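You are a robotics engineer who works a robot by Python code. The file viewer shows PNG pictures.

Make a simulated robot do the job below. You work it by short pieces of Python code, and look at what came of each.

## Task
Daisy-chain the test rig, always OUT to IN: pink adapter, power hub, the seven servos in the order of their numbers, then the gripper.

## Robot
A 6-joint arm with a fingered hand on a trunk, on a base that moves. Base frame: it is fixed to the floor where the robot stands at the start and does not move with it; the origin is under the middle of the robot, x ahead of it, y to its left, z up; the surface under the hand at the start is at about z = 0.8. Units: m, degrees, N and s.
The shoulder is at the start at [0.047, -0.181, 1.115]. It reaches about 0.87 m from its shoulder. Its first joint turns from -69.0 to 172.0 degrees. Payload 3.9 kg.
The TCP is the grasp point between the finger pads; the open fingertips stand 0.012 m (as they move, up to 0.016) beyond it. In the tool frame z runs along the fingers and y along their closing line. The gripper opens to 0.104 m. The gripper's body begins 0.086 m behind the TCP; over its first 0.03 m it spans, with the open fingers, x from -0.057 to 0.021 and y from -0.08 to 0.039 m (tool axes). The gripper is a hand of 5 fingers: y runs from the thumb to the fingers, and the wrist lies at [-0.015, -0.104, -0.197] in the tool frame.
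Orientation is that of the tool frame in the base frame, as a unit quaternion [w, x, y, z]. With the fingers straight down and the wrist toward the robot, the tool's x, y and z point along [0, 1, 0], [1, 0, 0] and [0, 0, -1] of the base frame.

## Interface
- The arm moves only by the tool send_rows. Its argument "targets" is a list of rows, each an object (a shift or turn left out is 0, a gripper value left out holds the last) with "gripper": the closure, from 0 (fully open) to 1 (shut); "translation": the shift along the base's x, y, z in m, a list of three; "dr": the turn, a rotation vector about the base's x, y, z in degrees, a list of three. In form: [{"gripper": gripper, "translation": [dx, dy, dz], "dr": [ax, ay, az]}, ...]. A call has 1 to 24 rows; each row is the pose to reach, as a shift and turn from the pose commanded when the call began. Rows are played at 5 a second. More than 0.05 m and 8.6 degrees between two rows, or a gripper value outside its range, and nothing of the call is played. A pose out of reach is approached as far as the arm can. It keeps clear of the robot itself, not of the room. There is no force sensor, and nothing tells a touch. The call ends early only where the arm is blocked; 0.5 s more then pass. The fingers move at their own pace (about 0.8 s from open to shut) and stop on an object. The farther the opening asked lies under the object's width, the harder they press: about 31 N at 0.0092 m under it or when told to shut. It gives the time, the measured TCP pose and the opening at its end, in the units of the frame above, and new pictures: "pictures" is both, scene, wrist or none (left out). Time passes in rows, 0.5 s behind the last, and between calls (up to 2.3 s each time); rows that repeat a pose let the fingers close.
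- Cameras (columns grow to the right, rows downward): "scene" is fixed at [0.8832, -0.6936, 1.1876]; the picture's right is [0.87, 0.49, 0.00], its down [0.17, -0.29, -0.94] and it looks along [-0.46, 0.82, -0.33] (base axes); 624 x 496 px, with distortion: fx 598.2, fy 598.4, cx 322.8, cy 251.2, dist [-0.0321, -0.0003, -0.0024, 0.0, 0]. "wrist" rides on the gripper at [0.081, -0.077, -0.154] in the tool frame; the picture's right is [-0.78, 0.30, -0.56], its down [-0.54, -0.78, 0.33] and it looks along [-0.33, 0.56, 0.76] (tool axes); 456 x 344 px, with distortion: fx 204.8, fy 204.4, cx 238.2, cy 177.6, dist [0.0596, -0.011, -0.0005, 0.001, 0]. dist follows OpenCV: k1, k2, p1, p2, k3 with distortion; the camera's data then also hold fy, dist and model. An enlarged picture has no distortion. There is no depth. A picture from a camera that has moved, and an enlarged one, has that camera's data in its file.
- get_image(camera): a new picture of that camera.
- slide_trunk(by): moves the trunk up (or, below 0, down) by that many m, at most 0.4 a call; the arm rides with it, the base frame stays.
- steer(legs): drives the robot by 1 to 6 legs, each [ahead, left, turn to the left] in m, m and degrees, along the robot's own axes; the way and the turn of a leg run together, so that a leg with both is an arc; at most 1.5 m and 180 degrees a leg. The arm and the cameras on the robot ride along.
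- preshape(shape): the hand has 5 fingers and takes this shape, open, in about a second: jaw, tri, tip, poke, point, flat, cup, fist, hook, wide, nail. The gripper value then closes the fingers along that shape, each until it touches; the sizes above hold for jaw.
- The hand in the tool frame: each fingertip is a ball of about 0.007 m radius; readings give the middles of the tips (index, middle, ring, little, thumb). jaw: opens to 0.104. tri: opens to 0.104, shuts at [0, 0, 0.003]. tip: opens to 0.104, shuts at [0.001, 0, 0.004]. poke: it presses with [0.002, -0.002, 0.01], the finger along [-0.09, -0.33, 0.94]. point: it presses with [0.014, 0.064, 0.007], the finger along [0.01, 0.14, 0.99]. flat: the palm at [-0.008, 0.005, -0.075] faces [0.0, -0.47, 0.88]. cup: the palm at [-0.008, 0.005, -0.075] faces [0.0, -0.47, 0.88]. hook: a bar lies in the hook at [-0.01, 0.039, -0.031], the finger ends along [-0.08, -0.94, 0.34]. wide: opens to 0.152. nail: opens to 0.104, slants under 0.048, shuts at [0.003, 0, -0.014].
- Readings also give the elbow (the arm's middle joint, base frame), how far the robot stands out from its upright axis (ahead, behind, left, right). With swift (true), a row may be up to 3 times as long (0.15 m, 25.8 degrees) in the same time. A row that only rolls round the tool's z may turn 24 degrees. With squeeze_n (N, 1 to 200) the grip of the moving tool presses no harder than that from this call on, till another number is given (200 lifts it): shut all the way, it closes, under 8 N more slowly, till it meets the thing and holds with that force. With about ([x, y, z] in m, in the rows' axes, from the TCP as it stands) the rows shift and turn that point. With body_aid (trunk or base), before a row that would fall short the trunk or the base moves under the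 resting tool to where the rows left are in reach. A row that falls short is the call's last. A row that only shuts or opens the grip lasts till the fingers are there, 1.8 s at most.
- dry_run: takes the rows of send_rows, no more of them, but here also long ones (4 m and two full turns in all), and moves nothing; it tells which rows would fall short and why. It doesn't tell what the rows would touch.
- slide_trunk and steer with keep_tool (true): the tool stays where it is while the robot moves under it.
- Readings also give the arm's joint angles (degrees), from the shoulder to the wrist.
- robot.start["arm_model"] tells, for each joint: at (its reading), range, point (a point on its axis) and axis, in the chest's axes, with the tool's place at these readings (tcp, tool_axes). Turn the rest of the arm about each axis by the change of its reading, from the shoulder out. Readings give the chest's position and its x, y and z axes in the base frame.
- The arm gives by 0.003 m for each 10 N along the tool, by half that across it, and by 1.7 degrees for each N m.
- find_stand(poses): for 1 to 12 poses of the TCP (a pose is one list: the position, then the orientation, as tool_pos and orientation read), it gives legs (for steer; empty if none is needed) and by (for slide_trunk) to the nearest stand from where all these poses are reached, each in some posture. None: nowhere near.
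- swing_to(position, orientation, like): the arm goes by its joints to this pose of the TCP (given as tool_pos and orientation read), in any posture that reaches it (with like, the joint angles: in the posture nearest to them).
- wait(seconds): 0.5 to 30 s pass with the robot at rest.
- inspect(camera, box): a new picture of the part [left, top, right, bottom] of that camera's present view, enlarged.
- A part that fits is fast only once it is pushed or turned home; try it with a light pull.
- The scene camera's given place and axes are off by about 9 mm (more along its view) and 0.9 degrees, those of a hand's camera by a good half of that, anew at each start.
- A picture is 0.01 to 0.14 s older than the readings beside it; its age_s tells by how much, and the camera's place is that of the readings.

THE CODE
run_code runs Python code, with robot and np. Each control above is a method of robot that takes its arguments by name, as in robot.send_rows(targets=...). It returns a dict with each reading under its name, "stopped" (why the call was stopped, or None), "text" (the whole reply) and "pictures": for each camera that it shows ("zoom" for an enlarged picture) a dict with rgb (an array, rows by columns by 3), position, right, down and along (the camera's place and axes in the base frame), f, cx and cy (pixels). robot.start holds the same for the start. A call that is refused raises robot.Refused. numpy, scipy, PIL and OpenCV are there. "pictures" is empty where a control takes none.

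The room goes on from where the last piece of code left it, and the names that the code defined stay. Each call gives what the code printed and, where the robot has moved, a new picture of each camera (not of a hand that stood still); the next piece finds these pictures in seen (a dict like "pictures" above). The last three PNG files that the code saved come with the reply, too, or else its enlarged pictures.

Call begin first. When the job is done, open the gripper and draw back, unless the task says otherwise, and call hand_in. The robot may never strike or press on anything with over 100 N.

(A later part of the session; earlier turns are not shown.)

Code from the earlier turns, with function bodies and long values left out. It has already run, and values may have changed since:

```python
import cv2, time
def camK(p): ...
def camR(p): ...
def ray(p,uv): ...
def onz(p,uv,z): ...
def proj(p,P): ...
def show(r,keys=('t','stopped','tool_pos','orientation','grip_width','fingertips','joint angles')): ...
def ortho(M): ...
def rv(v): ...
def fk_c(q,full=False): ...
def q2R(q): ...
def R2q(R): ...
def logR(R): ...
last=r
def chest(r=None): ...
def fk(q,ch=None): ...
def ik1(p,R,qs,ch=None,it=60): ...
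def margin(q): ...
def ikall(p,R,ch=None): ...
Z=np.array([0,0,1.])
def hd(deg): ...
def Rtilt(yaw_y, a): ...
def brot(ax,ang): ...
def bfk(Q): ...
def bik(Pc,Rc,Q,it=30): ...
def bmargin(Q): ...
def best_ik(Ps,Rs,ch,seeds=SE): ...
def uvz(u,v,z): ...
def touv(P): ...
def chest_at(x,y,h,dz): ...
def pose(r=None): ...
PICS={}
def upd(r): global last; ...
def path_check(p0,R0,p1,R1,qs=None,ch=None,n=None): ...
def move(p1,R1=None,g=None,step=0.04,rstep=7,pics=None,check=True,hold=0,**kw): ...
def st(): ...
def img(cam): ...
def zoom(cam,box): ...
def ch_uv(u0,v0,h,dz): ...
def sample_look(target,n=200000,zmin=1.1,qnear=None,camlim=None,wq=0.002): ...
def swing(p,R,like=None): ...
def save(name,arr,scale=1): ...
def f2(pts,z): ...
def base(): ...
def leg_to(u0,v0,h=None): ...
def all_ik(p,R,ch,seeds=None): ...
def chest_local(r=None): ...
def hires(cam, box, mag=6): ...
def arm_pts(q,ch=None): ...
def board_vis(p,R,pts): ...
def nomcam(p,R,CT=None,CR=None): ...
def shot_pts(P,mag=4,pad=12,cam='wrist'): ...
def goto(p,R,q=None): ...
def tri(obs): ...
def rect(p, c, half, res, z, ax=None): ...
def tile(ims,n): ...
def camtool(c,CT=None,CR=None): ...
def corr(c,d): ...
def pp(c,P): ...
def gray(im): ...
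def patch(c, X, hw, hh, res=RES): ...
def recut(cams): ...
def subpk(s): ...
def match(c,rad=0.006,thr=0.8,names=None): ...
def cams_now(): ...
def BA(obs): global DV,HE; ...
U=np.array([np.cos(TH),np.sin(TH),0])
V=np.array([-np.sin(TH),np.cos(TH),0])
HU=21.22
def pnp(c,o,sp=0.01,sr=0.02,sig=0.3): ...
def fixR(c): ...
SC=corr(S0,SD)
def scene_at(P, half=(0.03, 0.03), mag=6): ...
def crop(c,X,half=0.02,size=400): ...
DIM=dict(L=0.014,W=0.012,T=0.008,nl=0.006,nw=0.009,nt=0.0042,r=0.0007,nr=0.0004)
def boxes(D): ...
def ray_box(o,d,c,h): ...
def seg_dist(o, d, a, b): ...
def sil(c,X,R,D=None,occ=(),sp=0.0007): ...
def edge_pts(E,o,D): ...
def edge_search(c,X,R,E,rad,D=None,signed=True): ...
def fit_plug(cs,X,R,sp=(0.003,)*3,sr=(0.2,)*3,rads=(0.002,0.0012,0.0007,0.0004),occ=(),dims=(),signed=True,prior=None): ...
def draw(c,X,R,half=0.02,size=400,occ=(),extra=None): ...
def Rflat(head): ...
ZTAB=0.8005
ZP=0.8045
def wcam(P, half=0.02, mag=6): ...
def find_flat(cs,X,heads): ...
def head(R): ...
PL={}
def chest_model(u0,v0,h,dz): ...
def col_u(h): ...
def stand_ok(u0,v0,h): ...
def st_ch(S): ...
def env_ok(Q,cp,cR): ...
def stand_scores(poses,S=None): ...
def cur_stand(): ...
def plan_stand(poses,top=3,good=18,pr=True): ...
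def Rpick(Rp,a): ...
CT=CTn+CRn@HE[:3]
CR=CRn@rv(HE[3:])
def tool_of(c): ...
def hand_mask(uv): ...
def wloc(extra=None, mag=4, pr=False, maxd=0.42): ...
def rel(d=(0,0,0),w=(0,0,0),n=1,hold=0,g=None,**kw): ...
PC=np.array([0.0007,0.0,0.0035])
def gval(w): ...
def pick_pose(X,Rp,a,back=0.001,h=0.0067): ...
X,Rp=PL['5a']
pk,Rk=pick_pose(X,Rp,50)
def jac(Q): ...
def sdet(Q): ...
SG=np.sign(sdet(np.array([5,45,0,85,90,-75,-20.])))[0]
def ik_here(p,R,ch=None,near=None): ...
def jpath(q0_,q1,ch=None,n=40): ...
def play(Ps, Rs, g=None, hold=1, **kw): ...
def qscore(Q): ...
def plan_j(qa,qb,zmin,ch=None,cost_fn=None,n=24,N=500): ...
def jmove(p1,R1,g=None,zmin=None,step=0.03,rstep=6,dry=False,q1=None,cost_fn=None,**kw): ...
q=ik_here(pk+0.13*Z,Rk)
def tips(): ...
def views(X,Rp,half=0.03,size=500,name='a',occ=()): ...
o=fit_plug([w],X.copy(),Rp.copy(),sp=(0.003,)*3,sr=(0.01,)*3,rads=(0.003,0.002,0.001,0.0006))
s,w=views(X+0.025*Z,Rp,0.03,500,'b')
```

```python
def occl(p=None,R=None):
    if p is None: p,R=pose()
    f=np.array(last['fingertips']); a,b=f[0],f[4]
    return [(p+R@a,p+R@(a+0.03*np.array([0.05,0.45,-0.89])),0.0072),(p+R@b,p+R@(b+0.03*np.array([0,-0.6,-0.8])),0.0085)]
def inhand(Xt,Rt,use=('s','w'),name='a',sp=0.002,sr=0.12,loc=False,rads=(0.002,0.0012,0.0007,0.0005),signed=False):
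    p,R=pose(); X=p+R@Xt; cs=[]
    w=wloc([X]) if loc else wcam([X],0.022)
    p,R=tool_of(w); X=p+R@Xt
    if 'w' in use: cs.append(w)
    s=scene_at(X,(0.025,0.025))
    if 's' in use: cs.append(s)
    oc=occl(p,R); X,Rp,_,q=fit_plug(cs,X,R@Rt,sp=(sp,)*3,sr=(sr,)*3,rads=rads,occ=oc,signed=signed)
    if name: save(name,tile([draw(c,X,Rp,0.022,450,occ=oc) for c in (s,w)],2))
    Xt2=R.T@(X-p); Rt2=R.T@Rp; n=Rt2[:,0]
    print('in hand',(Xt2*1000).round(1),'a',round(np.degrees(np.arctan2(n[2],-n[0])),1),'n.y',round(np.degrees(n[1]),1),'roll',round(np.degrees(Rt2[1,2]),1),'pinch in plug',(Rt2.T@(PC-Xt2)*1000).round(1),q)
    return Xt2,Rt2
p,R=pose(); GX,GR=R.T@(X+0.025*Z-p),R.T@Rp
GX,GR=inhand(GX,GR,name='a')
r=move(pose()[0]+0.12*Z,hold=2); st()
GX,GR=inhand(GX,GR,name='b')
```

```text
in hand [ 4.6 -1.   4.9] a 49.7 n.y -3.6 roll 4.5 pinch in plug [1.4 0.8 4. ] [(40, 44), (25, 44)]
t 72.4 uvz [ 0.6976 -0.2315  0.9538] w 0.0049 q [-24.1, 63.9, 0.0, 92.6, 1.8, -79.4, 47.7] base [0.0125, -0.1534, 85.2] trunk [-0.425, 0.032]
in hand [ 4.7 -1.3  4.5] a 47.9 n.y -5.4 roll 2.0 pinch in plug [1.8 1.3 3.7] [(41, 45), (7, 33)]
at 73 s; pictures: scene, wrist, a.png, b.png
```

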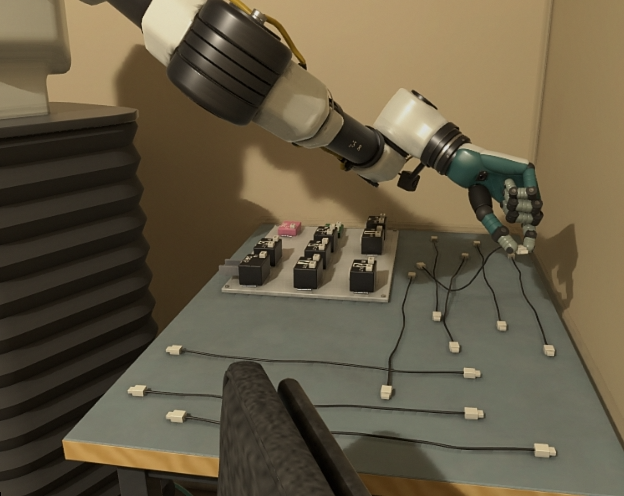

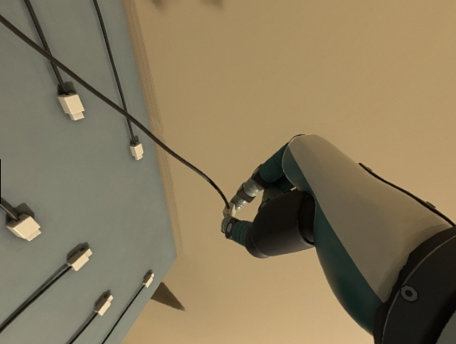

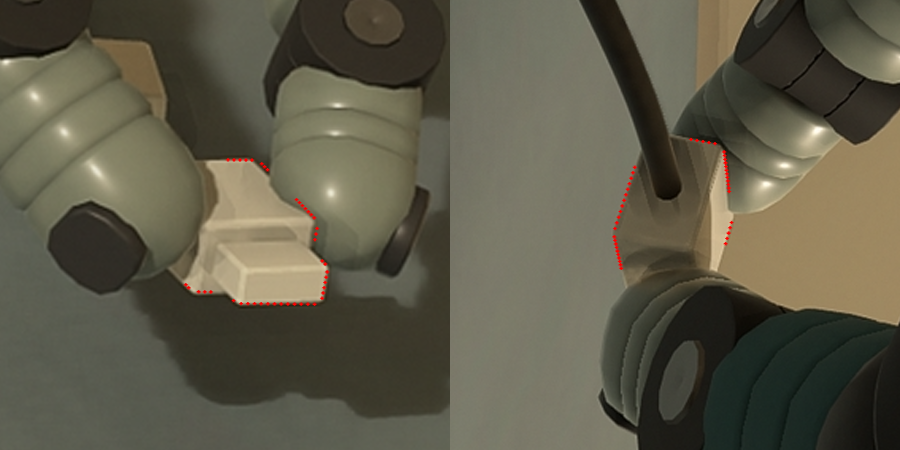

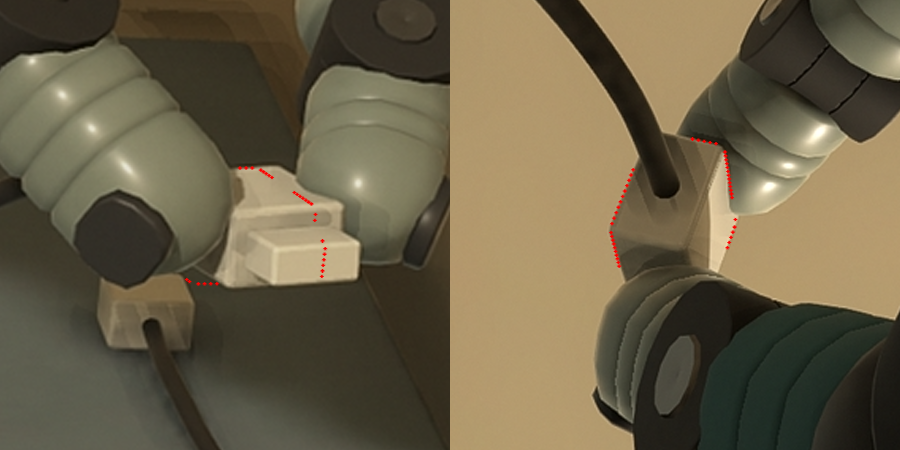

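```python
r=upd(robot.wait(seconds=1)); st()
GX2,GR2=inhand(GX,GR,name='a',rads=(0.004,0.002,0.001,0.0005))
Rt=Rtilt(HU+90,-30)
for P in (uvz(.5,-.14,.9),uvz(.6,-.08,.9)):
    plan_stand([(P,Rt),(P-0.085*Z,Rt),(P-0.085*Z,Rtilt(HU+90,-10))])
```

```text
t 75.0 uvz [ 0.6977 -0.2314  0.9538] w 0.0056 q [-24.1, 63.9, 0.0, 92.6, 1.8, -79.4, 47.6] base [0.0125, -0.1534, 85.2] trunk [-0.425, 0.032]
in hand [4.7 0.  5.5] a 52.9 n.y 6.2 roll 0.5 pinch in plug [ 0.8 -0.1  4.5] [(37, 46), (13, 53)]
feasible 99 current 2
   [-0.045 -0.17  75.     0.2  ] 23 [[3, 57, 80, 103, -80, -41], [-8, 51, 88, 85, -59, -47]]
   [-0.045 -0.123 75.     0.2  ] 18 [[-6, 64, 79, 113, -76, -47], [-17, 59, 88, 97, -52, -53]]
   [-0.015 -0.17  75.     0.2  ] 20 [[-6, 61, 88, 107, -72, -38], [-15, 52, 95, 84, -54, -42]]
feasible 36 current -99
   [-0.015 -0.123 75.     0.1  ] 19 [[22, 60, 71, 102, -94, -37], [2, 62, 87, 95, -66, -44]]
   [-0.015 -0.17  75.     0.1  ] 18 [[30, 52, 70, 93, -97, -34], [12, 52, 85, 83, -74, -40]]
   [-0.045 -0.218 85.     0.1  ] 16 [[27, 60, 61, 99, -92, -37], [5, 62, 79, 94, -64, -41]]
at 75 s; pictures: scene, wrist, a.png
```

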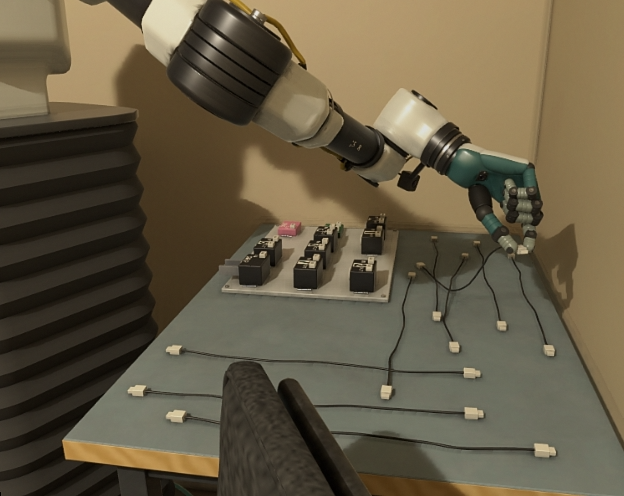

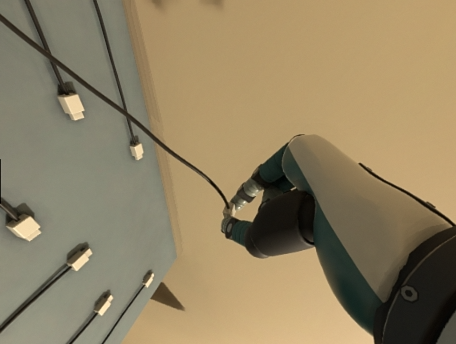

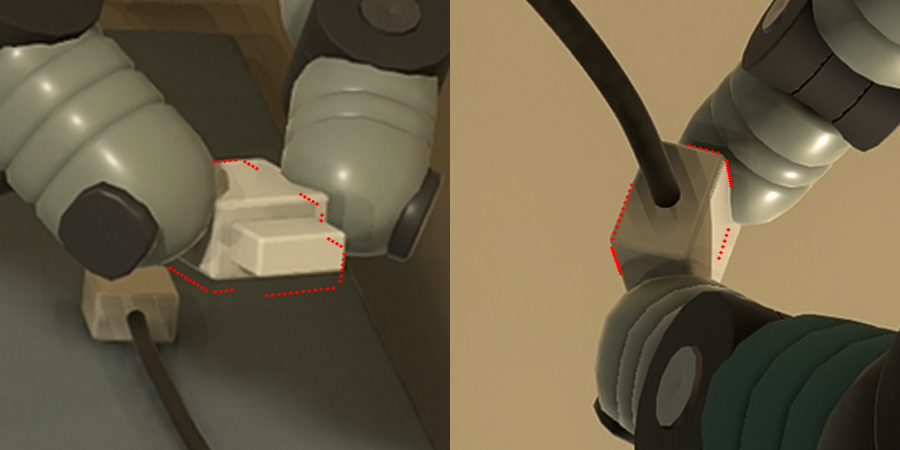

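```python
def cmp():
    p,R=pose(); X=p+R@GX; w=wcam([X],0.022); pc,Rc=tool_of(w); s=scene_at(X,(0.025,0.025))
    best=None
    for du in (-0.003,0,0.003):
      for dz in (-0.003,0,0.003):
        d=du*U+dz*Z; o=fit_plug([s],X+d,R@GR,sp=(0.002,)*3,sr=(0.02,)*3,occ=occl(p+d,R),signed=True,rads=(0.002,0.001,0.0006))
        if best is None or o[3][0][0]>best[3][0][0]: best=o
    e=best[0]-X; print('cam-read',(touv(pc-p)*1000).round(1),np.degrees(touv(logR(Rc@R.T))).round(2),'scene-read (right,down)',round(e@s['right']*1000,1),round(e@s['down']*1000,1),best[3],'fk-read',(touv(fk(last['joint angles'])[0]-p)*1000).round(1))
GX=np.array([0.0046,-0.001,0.0049])
cmp()
for dz in (-0.01,-0.04,-0.04):
    rel([0,0,dz],n=2,hold=2); cmp()
save('a',np.zeros((8,8,3),np.uint8))
```

```text
cam-read [-0.8  0.7  0.4] [-0.16 -0.06 -0.01] scene-read (right,down) 1.2 -0.7 [(31, 40)] fk-read [-3.  -0.5  4.1]
cam-read [ 1.3 -0.3 -0.1] [-0.02 -0.09 -0.01] scene-read (right,down) 1.4 0.7 [(23, 36)] fk-read [-2.4 -0.4  1.7]
cam-read [ 0.9  0.5 -0.4] [-0.06  0.16  0.04] scene-read (right,down) 2.3 -0.4 [(23, 34)] fk-read [-2.   0.3  3.2]
cam-read [ 0.1  1.3 -3.8] [-0.02 -0.05  0.02] scene-read (right,down) 1.3 1.1 [(30, 45)] fk-read [-2.3 -0.2  1.9]
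at 78 s; pictures: scene, wrist, a.png
```

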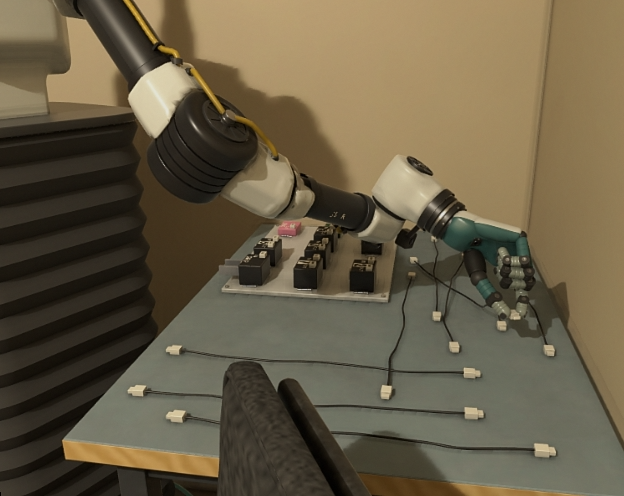

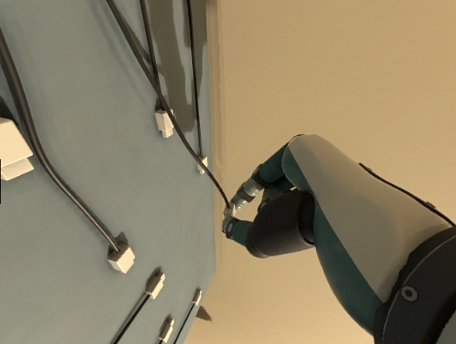

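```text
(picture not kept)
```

```python
def go_stand(S,keep=False):
    c=cur_stand(); kw={'keep_tool':True} if keep else {}
    def tr():
        if abs(S[3]-c[3])>0.01: upd(robot.slide_trunk(by=float(S[3]-c[3]),**kw))
    if S[3]>c[3]: tr()
    dh=float(S[2]-c[2]); l=leg_to(S[0],S[1]); legs=[]
    hs=np.linspace(c[2],S[2],8); worst=max(col_u(h) for h in hs)
    um=min(c[0],S[0],0.2-worst) if abs(dh)>1 else None
    if abs(dh)<=1:
        if np.hypot(*l[:2])>0.008: legs=[l]
    elif c[0]+worst<0.2:
        legs=[[0,0,dh]]; d=rv([0,0,-np.radians(dh)])@np.array([l[0],l[1],0])
        if np.hypot(*l[:2])>0.008: legs.append([float(d[0]),float(d[1]),0])
    elif S[0]+worst<0.2: legs=[l,[0,0,dh]]
    else:
        l1=leg_to(um,S[1]); d=rv([0,0,-np.radians(S[2])])@((S[0]-um)*U); legs=[l1,[0,0,dh],[float(d[0]),float(d[1]),0]]
    if legs:
        r=upd(robot.steer(legs=legs,**kw))
        if 'short' in r['text'] or 'bump' in r['text']: print(r['text'])
    if S[3]<c[3]: tr()
    print('stand',cur_stand().round(3))
move(pose()[0]+0.06*Z)
go_stand([-0.045,-0.165,76,0.2],keep=True); st()
P=uvz(.49,-.16,.88); print(jmove(P,Rt,dry=True,zmin=0.89))
r=jmove(P,Rt,zmin=0.89); st()
GX,GR=inhand(GX,GR,name='a',loc=True)
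```

```text
stand [-0.041 -0.163 75.6    0.2  ]
t 82.0 uvz [ 0.698  -0.2297  0.9254] w 0.0048 q [8.1, 34.9, 0.0, 75.7, -24.0, -72.0, 20.4] base [0.021, -0.1671, 75.6] trunk [-0.425, 0.032]
q1 [ -6.  61.  80. 109. -74. -46.] viol 0.00 z 0.880..0.925 u 0.49..0.70 v -0.23..-0.16 det 0.46
[[ 0.698  -0.2297  0.9254]
 [ 0.6875 -0.2255  0.9136]
 [ 0.6765 -0.2177  0.9087]
 [ 0.6615 -0.2081  0.9087]
 [ 0.6406 -0.198   0.911 ]
 [ 0.6127 -0.1876  0.9128]
 [ 0.578  -0.1769  0.9109]
 [ 0.537  -0.1666  0.9015]
 [ 0.49   -0.16    0.88  ]]
t 86.3 uvz [ 0.4903 -0.1603  0.8796] w 0.0054 q [-6.1, 61.0, 0.0, 80.6, 109.6, -73.6, -45.3] base [0.021, -0.1671, 75.6] trunk [-0.425, 0.032]
in hand [ 4.5 -0.7  5.9] a 47.0 n.y -6.4 roll 3.2 pinch in plug [0.7 0.6 4.4] [(20, 44), (26, 31)]
at 86 s; pictures: scene, wrist, a.png
```

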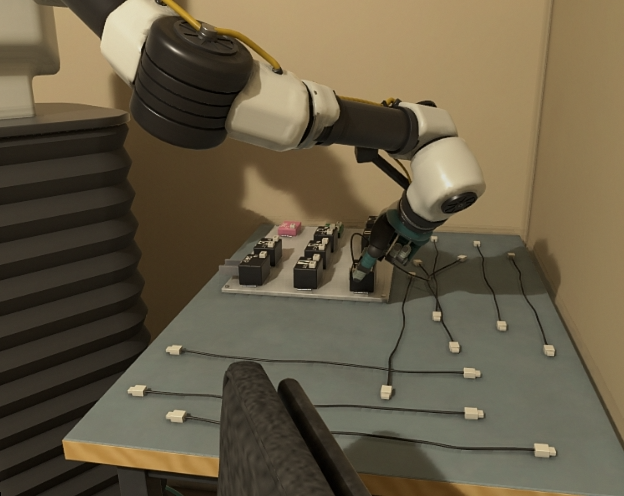

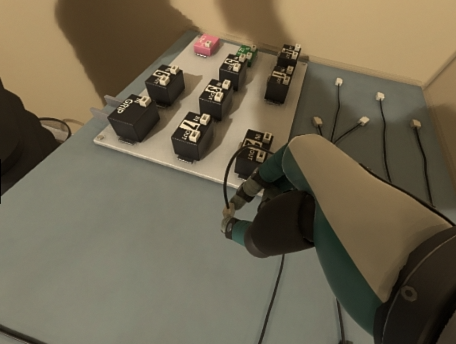

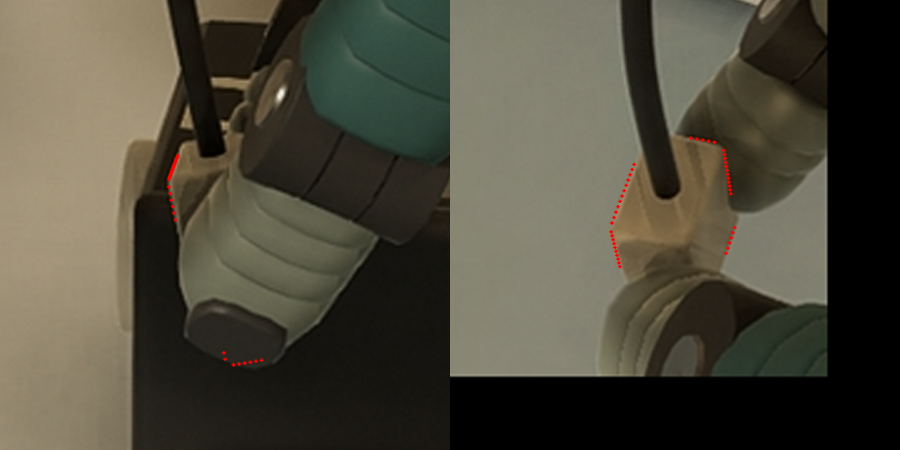

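```python
def nose_corners(X,R):
    return np.array([X+R@np.array([DIM['L']/2+DIM['nl'],a*DIM['nw']/2,b*DIM['nt']/2]) for a in(-1,1) for b in(-1,1)])
def true_pose(extra=None):
    w=wloc([pose()[0]+0.02*k for k in (U,-U,V,-V)] if extra is None else extra); return tool_of(w)+(w,)
p,R=pose(); low=nose_corners(p+R@GX,R@GR)[:,2].min(); print(low)
rel([0,0,ZTAB+0.004-low],n=6,hold=2); p,R,w=true_pose(); low=nose_corners(p+R@GX,R@GR)[:,2].min(); print(low,w['n'],w['e'])
ims=[]
def snap(w=None,half=0.022,size=330):
    p,R=pose(); X=p+R@GX
    if w is None: w=wcam([X],0.025)
    pw,Rw=tool_of(w); s=scene_at(X,(0.03,0.03))
    return np.vstack([crop(s,X,half,size)['rgb'],draw(w,pw+Rw@GX,Rw@GR,half,size,occ=occl(pw,Rw))])
ims.append(snap(w))
rel([0,0,ZTAB-0.0015-low],n=3,hold=1); ims.append(snap())
p,R=pose(); 
for k in range(2):
    rel(w=-V*10,n=3,hold=1,about=list(map(float,pose()[1]@PC))); ims.append(snap()); st()
print(np.degrees(np.arcsin(pose()[1][2,0])))
save('a',np.hstack(ims))
```

```text
0.8632098737109193
0.8038966488507339 20 0.12808641361941106
t 90.6 uvz [ 0.4891 -0.1626  0.8154] w 0.0065 q [-9.2, 54.8, 0.0, 81.2, 99.2, -64.5, -51.4] base [0.021, -0.1671, 75.6] trunk [-0.425, 0.032]
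t 91.5 uvz [ 0.488  -0.1631  0.817 ] w 0.0064 q [-19.5, 59.5, 0.0, 93.0, 94.6, -49.3, -48.0] base [0.021, -0.1671, 75.6] trunk [-0.425, 0.032]
10.37352546906439
at 92 s; pictures: scene, wrist, a.png
```

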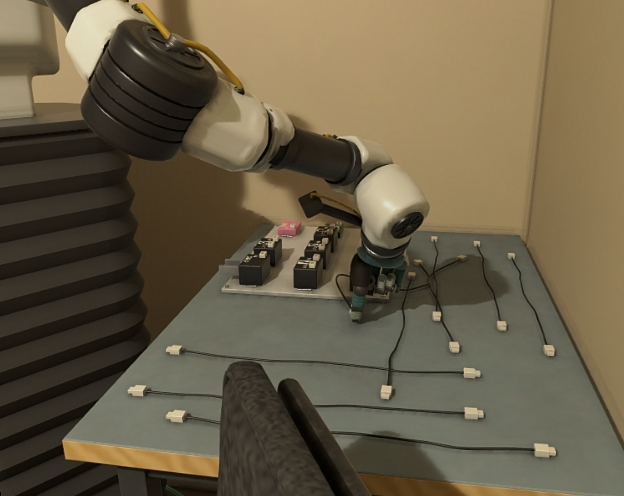

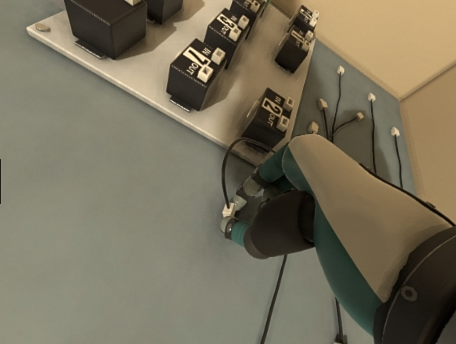

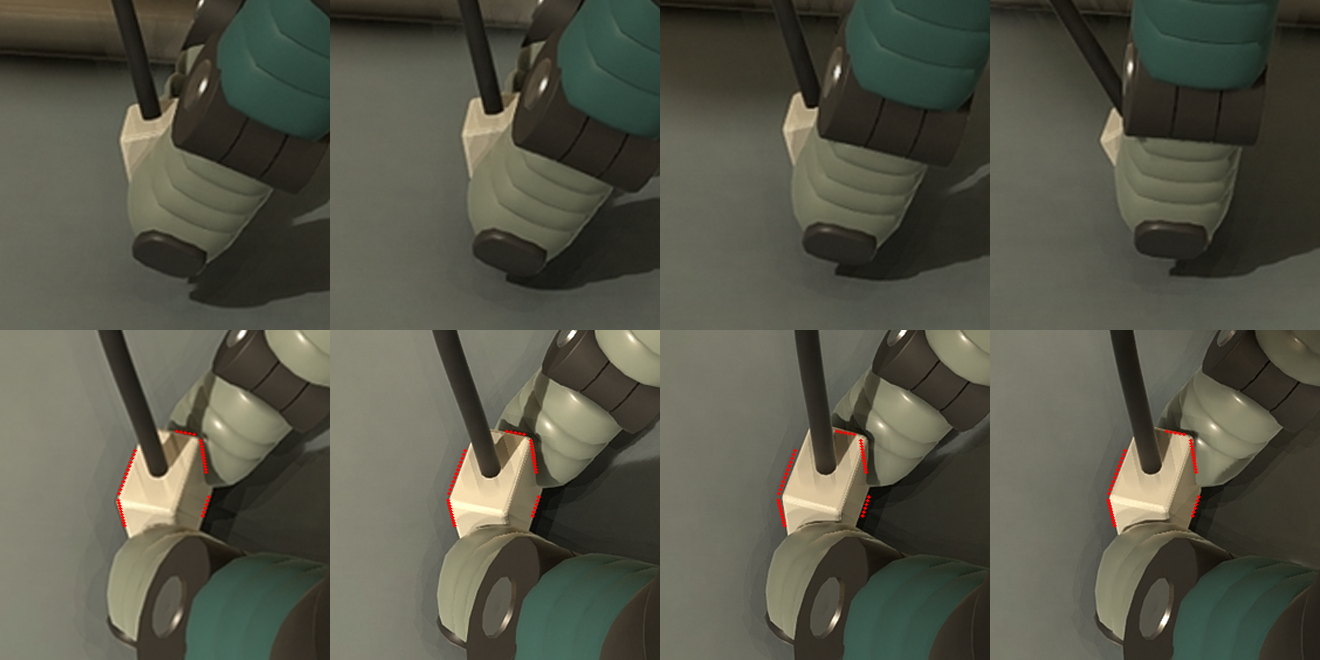

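```python
rel([0,0,0.06],n=3)
X,Rp=PL['5a']; X=X-0.02*Rp[:,0]-0.01*U; pk,Rk=pick_pose(X,Rp,47)
jmove(pk+0.07*Z,Rk,zmin=0.88); move(pk+0.001*Z,Rk,step=0.015,hold=1); st()
rel(g=gval(0.026)); rel([0,0,0.05],n=3)
def locate(X,heads=None,Rp=None,cams=None,off=0.004):
    s=scene_at(X,(0.035,0.03)) if cams is None else None; cs=[s] if cams is None else cams; best=None
    heads=[head(Rp)] if heads is None else heads
    for du,dv in ((0,0),(off,0),(-off,0),(0,off*1.5),(0,-off*1.5)):
        X1=X+du*U+dv*V; X1[2]=X[2]
        b=find_flat(cs,X1,[HU+h for h in heads])
        if b and (best is None or b[0]>best[0]): best=b
        if best and best[0]>0.9: break
    print('plug',touv(best[1]),round(head(best[2]),1),round(best[0],2)); return best[1],best[2],cs
X,Rp,cs=locate(X,Rp=Rp); save('a',draw(cs[0],X,Rp,0.03))
```

```text
t 98.2 uvz [ 0.6795 -0.2115  0.8125] w 0.0049 q [11.8, 25.7, 0.0, 55.0, -36.4, -56.9, 33.2] base [0.021, -0.1671, 75.6] trunk [-0.425, 0.032]
plug [ 0.6821 -0.2013  0.8042] -75.5 0.24
at 101 s; pictures: scene, wrist, a.png
```

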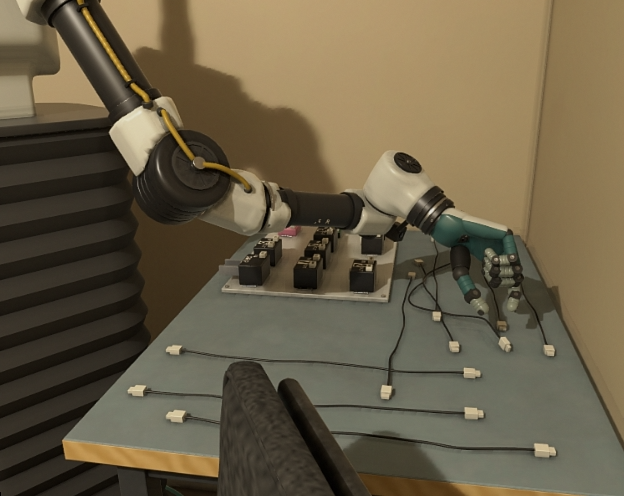

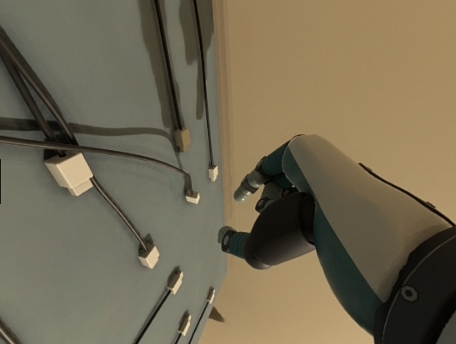

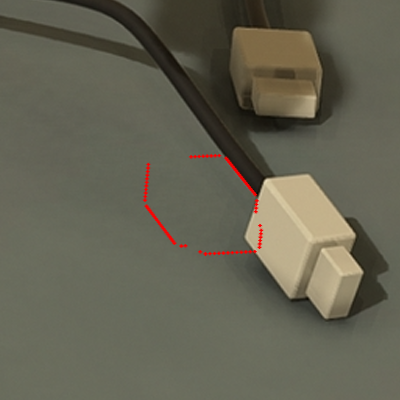

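```python
CORN=[np.array([[bc[0]+a*h[0],b*h[1],c*h[2]] for a in(-1,1) for b in(-1,1) for c in(-1,1)]) for bc,h,r in boxes(DIM)]
def pmask(c,X,R,shape):
    m=np.zeros(shape,np.uint8)
    for K in CORN: cv2.fillConvexPoly(m,cv2.convexHull((pp(c,X+K@R.T)*16).astype(np.int32)),1,shift=4)
    return m
def Rlie(h,side): R=Rflat(HU+h); return R@rv([np.pi/2,0,0]) if side else R
def blob(k,minarea=300):
    im=k['rgb'].astype(np.float32); r,g,b=[cv2.GaussianBlur(im[...,i],(0,0),1.2) for i in range(3)]
    bg=np.median(r); bgc=np.median(r/(g+1)); m=((r>bg*1.12)&(r/(g+1)>bgc+0.035))|(r>bg*1.5)
    m=cv2.morphologyEx(m.astype(np.uint8),cv2.MORPH_OPEN,np.ones((9,9),np.uint8)); m=cv2.morphologyEx(m,cv2.MORPH_CLOSE,np.ones((7,7),np.uint8))
    n,lab,stt,cen=cv2.connectedComponentsWithStats(m); c0=np.array(m.shape[::-1])/2
    i=min([j for j in range(1,n) if stt[j,4]>minarea],key=lambda j:np.linalg.norm(cen[j]-c0)); return (lab==i).astype(np.uint8),cen[i]
def locate(X,c=None,z0=None,heads=range(-180,180,10),name='a',more=(),sides=(0,1),free=False):
    z0=ZTAB if z0 is None else z0; X=np.array(X,float); X[2]=z0+0.005
    c=scene_at(X,(0.04,0.032)) if c is None else c; k=crop(c,X,0.03,360); m,cen=blob(k); cand=[]
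    for side in sides:
        for h in heads:
            R=Rlie(h,side); zz=z0+(0.006 if side else 0.004); Xi=onz(k,[cen],zz)[0]
            mm=pmask(k,Xi,R,m.shape); M=cv2.moments(mm); Xi=onz(k,[2*cen-[M['m10']/M['m00'],M['m01']/M['m00']]],zz)[0]; mm=pmask(k,Xi,R,m.shape)
            cand.append(((mm&m).sum()/(mm|m).sum(),side,h,Xi,R))
    cand.sort(key=lambda x:-x[0]); out=[]; used=[]
    for iou,side,h,Xi,R in cand:
        if any(s==side and abs((h-g+180)%360-180)<25 for s,g in used): continue
        used.append((side,h)); sp=(0.004,0.0003,0.004) if side else (0.004,0.004,0.0003); sr=(0.03,0.3,0.02) if side else (0.03,0.02,0.3)
        if free: sp=(0.004,)*3; sr=(0.3,)*3
        o=fit_plug([c]+list(more),Xi,R,sp=sp,sr=sr,rads=(0.002,0.001,0.0006)); out.append((sum(a for a,b in o[3])/sum(b for a,b in o[3])+iou*0.3,side,o[0],o[1],iou))
        if len(out)>=4: break
    out.sort(key=lambda x:-x[0]); s,side,X,R,iou=out[0]
    print('plug',touv(X),'head',round(head(R),1),'side',side,'score',round(s,2),'iou',round(iou,2),'next',[(round(o[0],2),o[1],round(head(o[3]))) for o in out[1:]])
    if name: save(name,tile([draw(x,X,R,0.025,350) for x in [c]+list(more)],1+len(more)))
    return X,R,side
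X,Rp,side=locate(onz(SC,[(505,344)],ZP)[0])
```

```text
plug [ 0.6944 -0.2145  0.8065] head -75.1 side 1 score 0.89 iou 0.89 next [(np.float64(0.86), 1, 105), (np.float64(0.72), 0, 104), (np.float64(0.56), 0, -80)]
at 101 s; pictures: a.png
```

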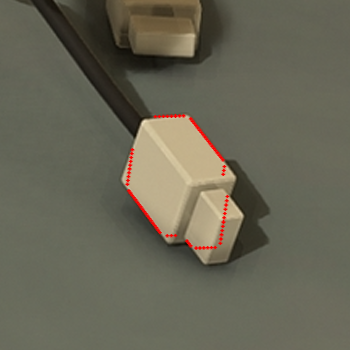

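```python
s=scene_at(X,(0.04,0.032)); w=wcam([X],0.03)
res=[]
for roll in (60,75,90,105,120):
    for h in (-75,-60):
        o=fit_plug([s],X.copy(),Rflat(HU+h)@rv([np.radians(roll),0,0]),sp=(0.004,0.001,0.001),sr=(0.2,0.2,0.2),rads=(0.003,0.002,0.001,0.0006)); res.append(o)
res.sort(key=lambda o:-o[3][0][0]/o[3][0][1]); o=res[0]; print(touv(o[0]),head(o[1]),o[1][2],o[3])
o2=fit_plug([w],o[0].copy(),o[1].copy(),sr=(0.03,)*3,rads=(0.003,0.002,0.001,0.0006)); print(touv(o2[0]),head(o2[1]),o2[1][2],o2[3])
save('a',tile([draw(s,o[0],o[1],0.025,450),draw(w,o2[0],o2[1],0.025,450)],2))
```

```text
[ 0.6949 -0.2138  0.8058] -65.07079795446633 [-0.2555  0.9667  0.0153] [(86, 88)]
[ 0.6956 -0.2187  0.8072] -65.91984048833154 [-0.2414  0.9694  0.045 ] [(56, 63)]
at 101 s; pictures: a.png
```

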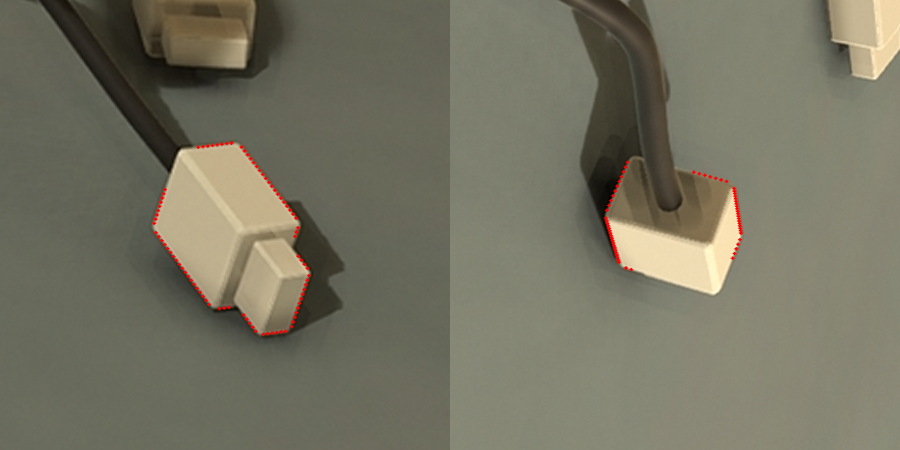

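```python
def settle(c,X,R,z0):
    low=min((X+K@R.T)[:,2].min() for K in CORN); tilt=np.sort(np.abs(R[2]))[1]; low+=0.0005*min(1,tilt*3); d=X-c['position']; return X+d*(z0-low)/d[2]
def locate(X,c=None,z0=None,heads=range(-180,180,10),name='a',more=(),sides=(0,1),nc=4,rest=True):
    z0=ZTAB if z0 is None else z0; X=np.array(X,float); X[2]=z0+0.005
    c=scene_at(X,(0.04,0.032)) if c is None else c; k=crop(c,X,0.03,360); m,cen=blob(k); cand=[]
    for side in sides:
        for h in heads:
            R=Rlie(h,side); zz=z0+(0.006 if side else 0.004); Xi=onz(k,[cen],zz)[0]
            mm=pmask(k,Xi,R,m.shape); M=cv2.moments(mm); Xi=onz(k,[2*cen-[M['m10']/M['m00'],M['m01']/M['m00']]],zz)[0]; mm=pmask(k,Xi,R,m.shape)
            cand.append(((mm&m).sum()/(mm|m).sum(),side,h,Xi,R))
    cand.sort(key=lambda x:-x[0]); out=[]; used=[]
    for iou,side,h,Xi,R in cand:
        if any(s==side and abs((h-g+180)%360-180)<25 for s,g in used): continue
        used.append((side,h)); sp=(0.004,0.0005,0.004) if side else (0.004,0.004,0.0005)
        for sr in (((0.02,0.3,0.02) if side else (0.02,0.02,0.3)),(0.2,)*3):
            o=fit_plug([c]+list(more),Xi,R,sp=sp,sr=sr,rads=(0.003,0.002,0.001,0.0006))
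            out.append((sum(a for a,b in o[3])/sum(b for a,b in o[3])+iou*0.2-(0.05 if sr[0]>0.1 else 0),side,o[0],o[1],iou))
        if len(out)>=2*nc: break
    out.sort(key=lambda x:-x[0]); s,side,X,R,iou=out[0]
    if rest and not more: X=settle(c,X,R,z0)
    print('plug',touv(X),'head',round(head(R),1),'up',R[2].round(2),'score',round(s,2),'iou',round(iou,2),'next',[(float(round(o[0],2)),o[1],round(head(o[3]))) for o in out[1:4]])
    if name: save(name,tile([draw(x,X,R,0.025,350) for x in [c]+list(more)],1+len(more)))
    return X,R
def grasp_pose(X,Rp,ah,back=0.003,h=None,mode=None,z0=None):
    # ah: hand tilt from upright; closing axis horizontal, across the nose
    z0=ZTAB if z0 is None else z0
    n=Rp[:,0]; R=Rtilt(np.degrees(np.arctan2(n[1],n[0]))+90,ah); c=X-n*back
    if h is not None: c[2]=z0+h
    return c-R@PC,R
X,Rp=locate(X,c=s,heads=range(-100,-40,10))
pk,Rk=grasp_pose(X,Rp,35); print(touv(pk+Rk@PC))
r=move(pk+0.04*Z,Rk,g=gval(0.022)); r=move(pk+0.012*Z,Rk,hold=1); r=move(pk,Rk,hold=2); st()
s,w=views(X,Rp,0.03,500,'a')
```

```text
plug [ 0.6942 -0.2177  0.8077] head -65.1 up [-0.25  0.97  0.01] score 1.09 iou 0.89 next [(0.77, 1, -75), (0.61, 0, -69), (0.59, 0, -69)]
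[ 0.693  -0.215   0.8085]
t 103.7 uvz [ 0.6907 -0.2138  0.8118] w 0.0229 q [7.1, 31.7, 0.0, 62.9, -17.4, -51.2, 27.9] base [0.021, -0.1671, 75.6] trunk [-0.425, 0.032]
at 104 s; pictures: scene, wrist, a.png
```

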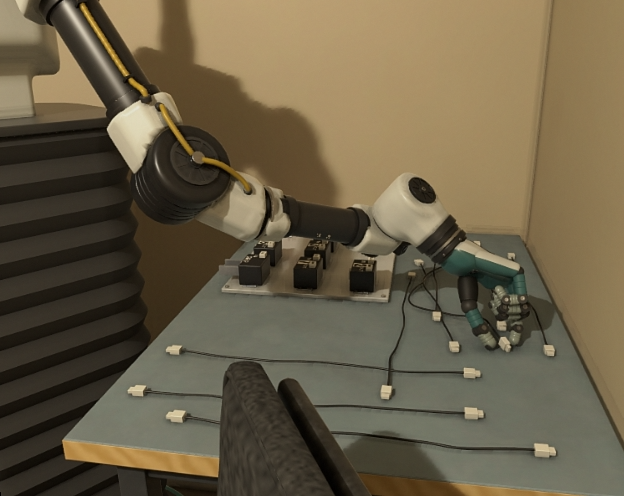

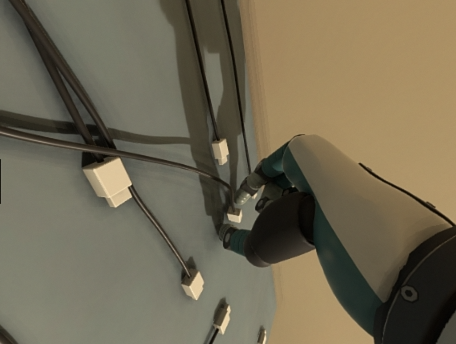

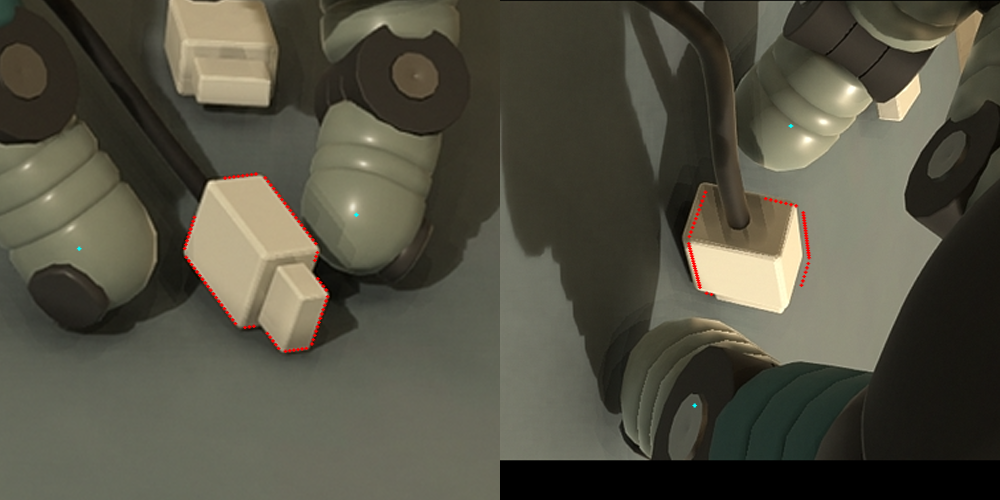

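```python
def raw(r=None):
    r=r or last; return np.array(r['tool_pos']),q2R(r['orientation'])
EST={'p':raw()[0],'R':raw()[1],'n':1}
def pose(r=None):
    return raw(r) if r is not None else (EST['p'].copy(),EST['R'].copy())
def fuse(p,R):
    K=max(1/(EST['n']+1),0.4); d=p-EST['p']
    if np.linalg.norm(d)>0.006 or np.linalg.norm(logR(R@EST['R'].T))>0.02: EST.update(p=p,R=R,n=1); return
    EST['p']=EST['p']+K*np.clip(d,-0.002,0.002); EST['R']=rv(K*logR(R@EST['R'].T))@EST['R']; EST['n']+=1
def upd(r,keep=False):
    global last
    if 'tool_pos' in r:
        last=r
        if not keep: EST.update(p=raw()[0],R=raw()[1],n=1)
    for k,v in r.get('pictures',{}).items(): PICS[k]=v
    if r.get('stopped'): print('STOPPED:',r['stopped'])
    return r
def sr(rows,**kw):
    r=upd(robot.send_rows(targets=rows,**kw),True); Rw=rv(np.radians(rows[-1].get('dr',[0,0,0]))); ab=np.array(kw.get('about',[0,0,0]))
    EST['p']=EST['p']+np.array(rows[-1].get('translation',[0,0,0]))+ab-Rw@ab; EST['R']=Rw@EST['R']; fuse(*raw())
    if 'out of reach' in r['text']: print([l for l in r['text'].split('\n') if 'out of reach' in l]); r['short']=True; EST.update(p=raw()[0],R=raw()[1],n=1)
    return r
def rel(d=(0,0,0),w=(0,0,0),n=1,hold=0,g=None,**kw):
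    d=np.array(d,float); w=np.array(w,float)
    rows=[{'translation':list(map(float,d*k/n)),'dr':list(map(float,w*k/n))} for k in list(range(1,n+1))+[n]*hold]
    if g is not None:
        for x in rows: x['gripper']=float(g)
    if 'about' in kw: kw['about']=list(map(float,kw['about']))
    return sr(rows,**kw)
def play(Ps,Rs,g=None,hold=1,**kw):
    i=0; Ps=list(Ps)+[Ps[-1]]*hold; Rs=list(Rs)+[Rs[-1]]*hold
    while i<len(Ps):
        pc,Rc=pose(); j=min(i+24,len(Ps)); rows=[{'translation':list(map(float,p-pc)),'dr':list(map(float,np.degrees(logR(R@Rc.T))))} for p,R in zip(Ps[i:j],Rs[i:j])]
        for k in range(1,len(rows)):
            if np.linalg.norm(np.array(rows[k]['dr'])-rows[k-1]['dr'])>8.4 or np.linalg.norm(rows[k]['dr'])>150: rows=rows[:k]; j=i+k; break
        if g is not None:
            for x in rows: x['gripper']=float(g)
        r=sr(rows,**kw); i=j
        if r['stopped'] or r.get('short') or np.linalg.norm(raw()[0]-Ps[j-1])>0.015: print(r['text']); raise RuntimeError('off track')
    return r
def move(p1,R1=None,g=None,step=0.03,rstep=6,check=True,hold=1,**kw):
    p0,R0=pose(); p1=np.array(p1,float); R1=R0 if R1 is None else R1
    if check:
        c=path_check(p0,R0,p1,R1)
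        if not c[0] or SG*sdet(c[2])[0]<0.05: raise RuntimeError('path not feasible %s'%(c,))
    w=logR(R1@R0.T); n=max(1,int(np.ceil(max(np.linalg.norm(p1-p0)/step,np.degrees(np.linalg.norm(w))/rstep))))
    s=np.arange(1,n+1)/n
    return play([p0+a*(p1-p0) for a in s],[rv(w*a)@R0 for a in s],g,hold,**kw)
def set_cam(c,p,R):
    o=dict(c); Rc=R@CR; o.update(position=p+R@CT,right=Rc[:,0],down=Rc[:,1],along=Rc[:,2]); return o
def wcam2(P,half=0.022,mag=6):
    # wrist picture, placed at the filtered pose (after fusing its own reading)
    w=wcam(P,half,mag); fuse(*tool_of(w)); return set_cam(w,*pose())
def hand_from_plug(X,Rp,pr=True):
    w=wcam2([X]); o=fit_plug([w],X.copy(),Rp.copy(),sp=(0.001,)*3,sr=(0.01,)*3,rads=(0.003,0.002,0.001,0.0006),occ=occl())
    d=o[0]-X; ray_=(X-w['position']); ray_/=np.linalg.norm(ray_); d=d-ray_*(d@ray_)*0.7; q=o[3][0][0]/o[3][0][1]
    if pr: print('hand corr',(touv(-d)*1000).round(1),o[3])
    if q>0.55: EST['p']=EST['p']-d; EST['n']=3
    return q
hand_from_plug(X,Rp); move(pk,Rk); hand_from_plug(X,Rp); print((touv(pose()[0]-pk)*1000).round(1))
rel(g=1.0,squeeze_n=7); rel(hold=2); print(last['grip_width'],last['fingertips'])
p,R=pose(); GX,GR=R.T@(X-p),R.T@Rp
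rel([0,0,0.03],n=4,hold=1)
def inhand(Xt,Rt,use=('s','w'),name='a',sp=0.0015,sr=0.12,loc=False,rads=(0.002,0.0012,0.0007,0.0005),signed=False):
    p,R=pose(); X=p+R@Xt; cs=[]
    if loc:
        w=wloc([X+0.02*k for k in (U,-U,V,-V)]); 
        if w['n']>=3: p,R=tool_of(w); EST.update(p=p,R=R,n=4)
    w=set_cam(wcam([X],0.022),p,R) if loc else wcam2([X]); p,R=pose(); X=p+R@Xt
    if 'w' in use: cs.append(w)
    s=scene_at(X,(0.025,0.025))
    if 's' in use: cs.append(s)
    oc=occl(p,R); X,Rp,_,q=fit_plug(cs,X,R@Rt,sp=(sp,)*3,sr=(sr,)*3,rads=rads,occ=oc,signed=signed)
    if name: save(name,tile([draw(c,X,Rp,0.022,450,occ=oc) for c in (s,w)],2))
    Xt2=R.T@(X-p); Rt2=R.T@Rp; gprint(Xt2,Rt2,q); return Xt2,Rt2
def gprint(Xt2,Rt2,q=''):
    n=Rt2[:,0]; k=1 if abs(Rt2[1,1])>abs(Rt2[1,2]) else 2
    print('in hand',(Xt2*1000).round(1),'WT'[k-1],'a',round(np.degrees(np.arctan2(n[2],-n[0])),1),'n.y',round(np.degrees(n[1]),1),'roll',round(np.degrees(Rt2[1,3-k]),1),'pinch in plug',(Rt2.T@(PC-Xt2)*1000).round(1),q)
gprint(GX,GR); GX,GR=inhand(GX,GR)
```

```text
hand corr [0.3 0.4 0.4] [(57, 64)]
hand corr [ 0.1  0.7 -0.1] [(59, 63)]
[ 0.2 -0.3  0. ]
0.0 [[0.0009, 0.0109, 0.0048], [-0.0079, -0.0032, -0.0556], [-0.0243, -0.0074, -0.0626], [-0.0359, -0.0076, -0.0684], [-0.0004, -0.0074, 0.0037]]
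in hand [-0.1 -0.   6. ] T a 49.7 n.y 0.0 roll 0.8 pinch in plug [-2.4  1.   0. ] 
in hand [0.  1.5 5.5] T a 44.6 n.y -1.1 roll 6.4 pinch in plug [-1.9  0.8  1.7] [(12, 42), (58, 66)]
at 108 s; pictures: scene, wrist, a.png
```

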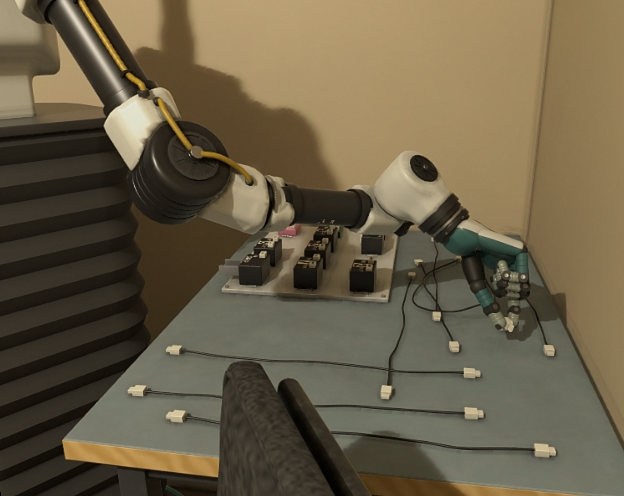

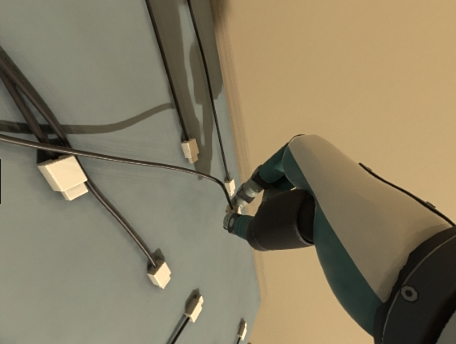

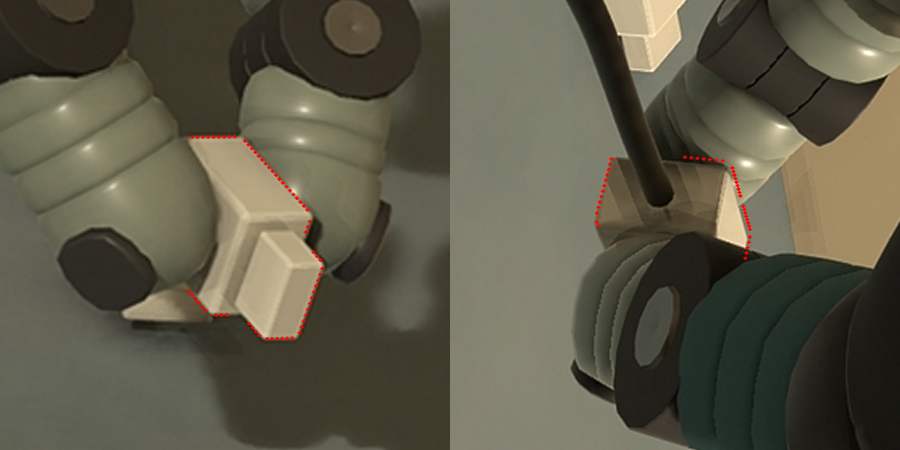

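```python
P=uvz(.49,-.16,.85); move(pose()[0]+0.05*Z); r=jmove(P,Rtilt(HU+90,-35),zmin=0.89); st()
GX,GR=inhand(GX,GR,name='a',loc=True)
p,R=pose(); low=nose_corners(p+R@GX,R@GR)[:,2].min(); print(low)
rel([0,0,ZTAB+0.003-low],n=4,hold=1)
GX,GR=inhand(GX,GR,name='b',loc=True); p,R=pose(); print(touv(nose_corners(p+R@GX,R@GR)))
```

```text
t 113.2 uvz [ 0.4904 -0.1603  0.8504] w 0.0 q [2.6, 52.8, 0.0, 68.7, 103.5, -83.2, -48.7] base [0.021, -0.1671, 75.6] trunk [-0.425, 0.032]
in hand [0.1 0.5 6.3] T a 45.5 n.y -1.7 roll 5.3 pinch in plug [-2.5  1.5  0.7] [(36, 41), (36, 41)]
0.8314303276368485
in hand [0.  0.4 6.3] T a 44.3 n.y -2.0 roll 4.4 pinch in plug [-2.4  1.5  0.6] [(37, 41), (36, 39)]
[[ 0.4851 -0.1578  0.8037]
 [ 0.4854 -0.162   0.8039]
 [ 0.4938 -0.1571  0.8053]
 [ 0.4941 -0.1613  0.8055]]
at 114 s; pictures: scene, wrist, a.png, b.png
```

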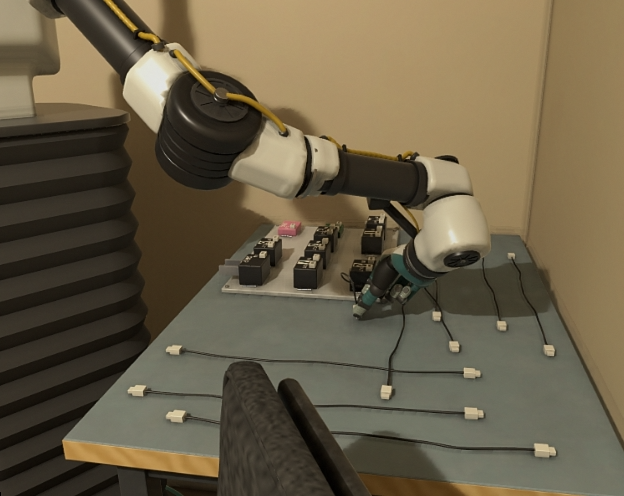

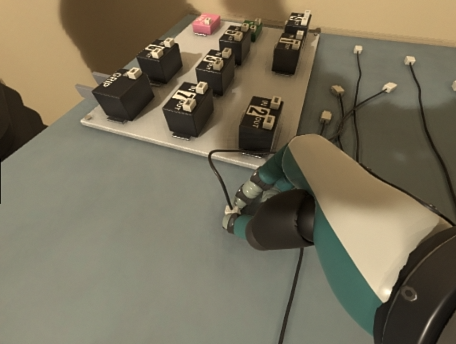

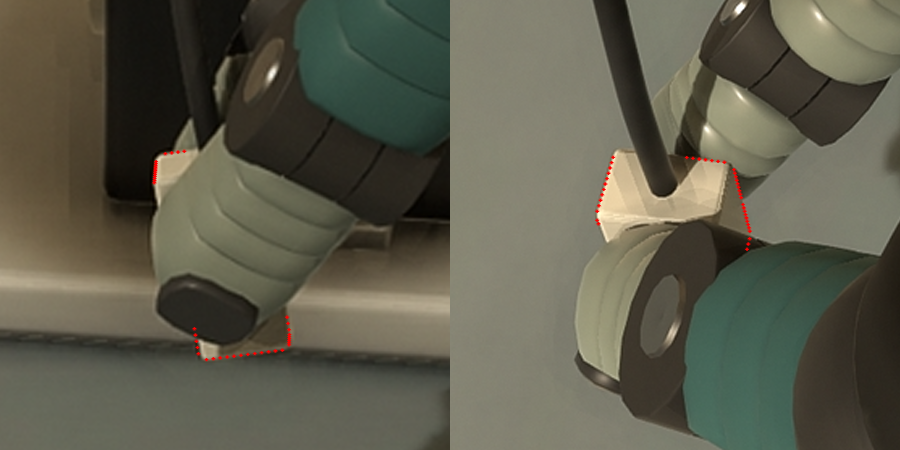

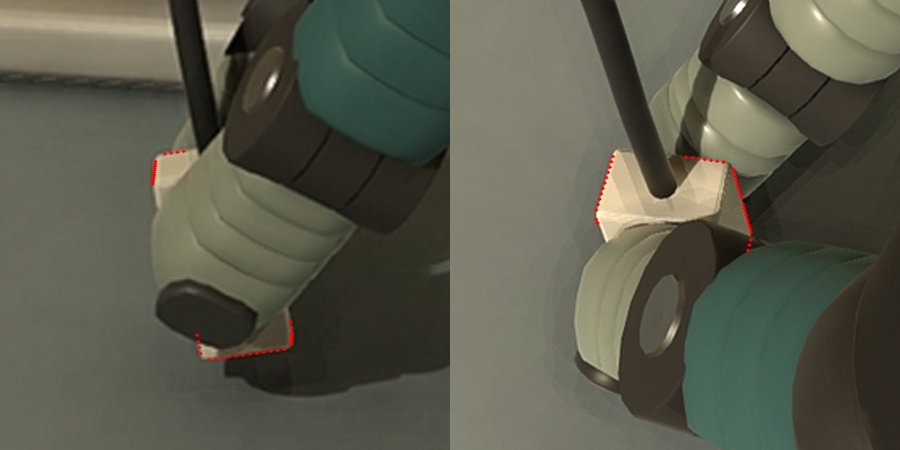

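```python
ims=[]
rel([0,0,-0.0032-0.0025],n=3,hold=1); ims.append(snap())
rel(0.0025*U,w=-V*10,n=3,hold=1,about=pose()[1]@PC); ims.append(snap())
rel(w=-V*10,n=3,hold=1,about=pose()[1]@PC); ims.append(snap())
rel([0,0,0.008],n=3,hold=1); ims.append(snap()); print(last['fingertips'])
save('a',np.hstack(ims))
def repivot(Xt,Rt,da):
    Ry=rv([0,np.radians(da),0]); return PC+Ry@(Xt-PC),Ry@Rt
g=repivot(GX,GR,25); gprint(*g)
```

```text
[[0.0008, 0.0103, 0.0051], [-0.0076, -0.0046, -0.0549], [-0.0249, -0.005, -0.0623], [-0.0369, -0.0077, -0.0678], [0.0002, -0.0084, 0.0035]]
in hand [1.2 0.4 6.3] T a 69.3 n.y -2.0 roll 4.4 pinch in plug [-2.4  1.5  0.6]
at 119 s; pictures: scene, wrist, a.png
```

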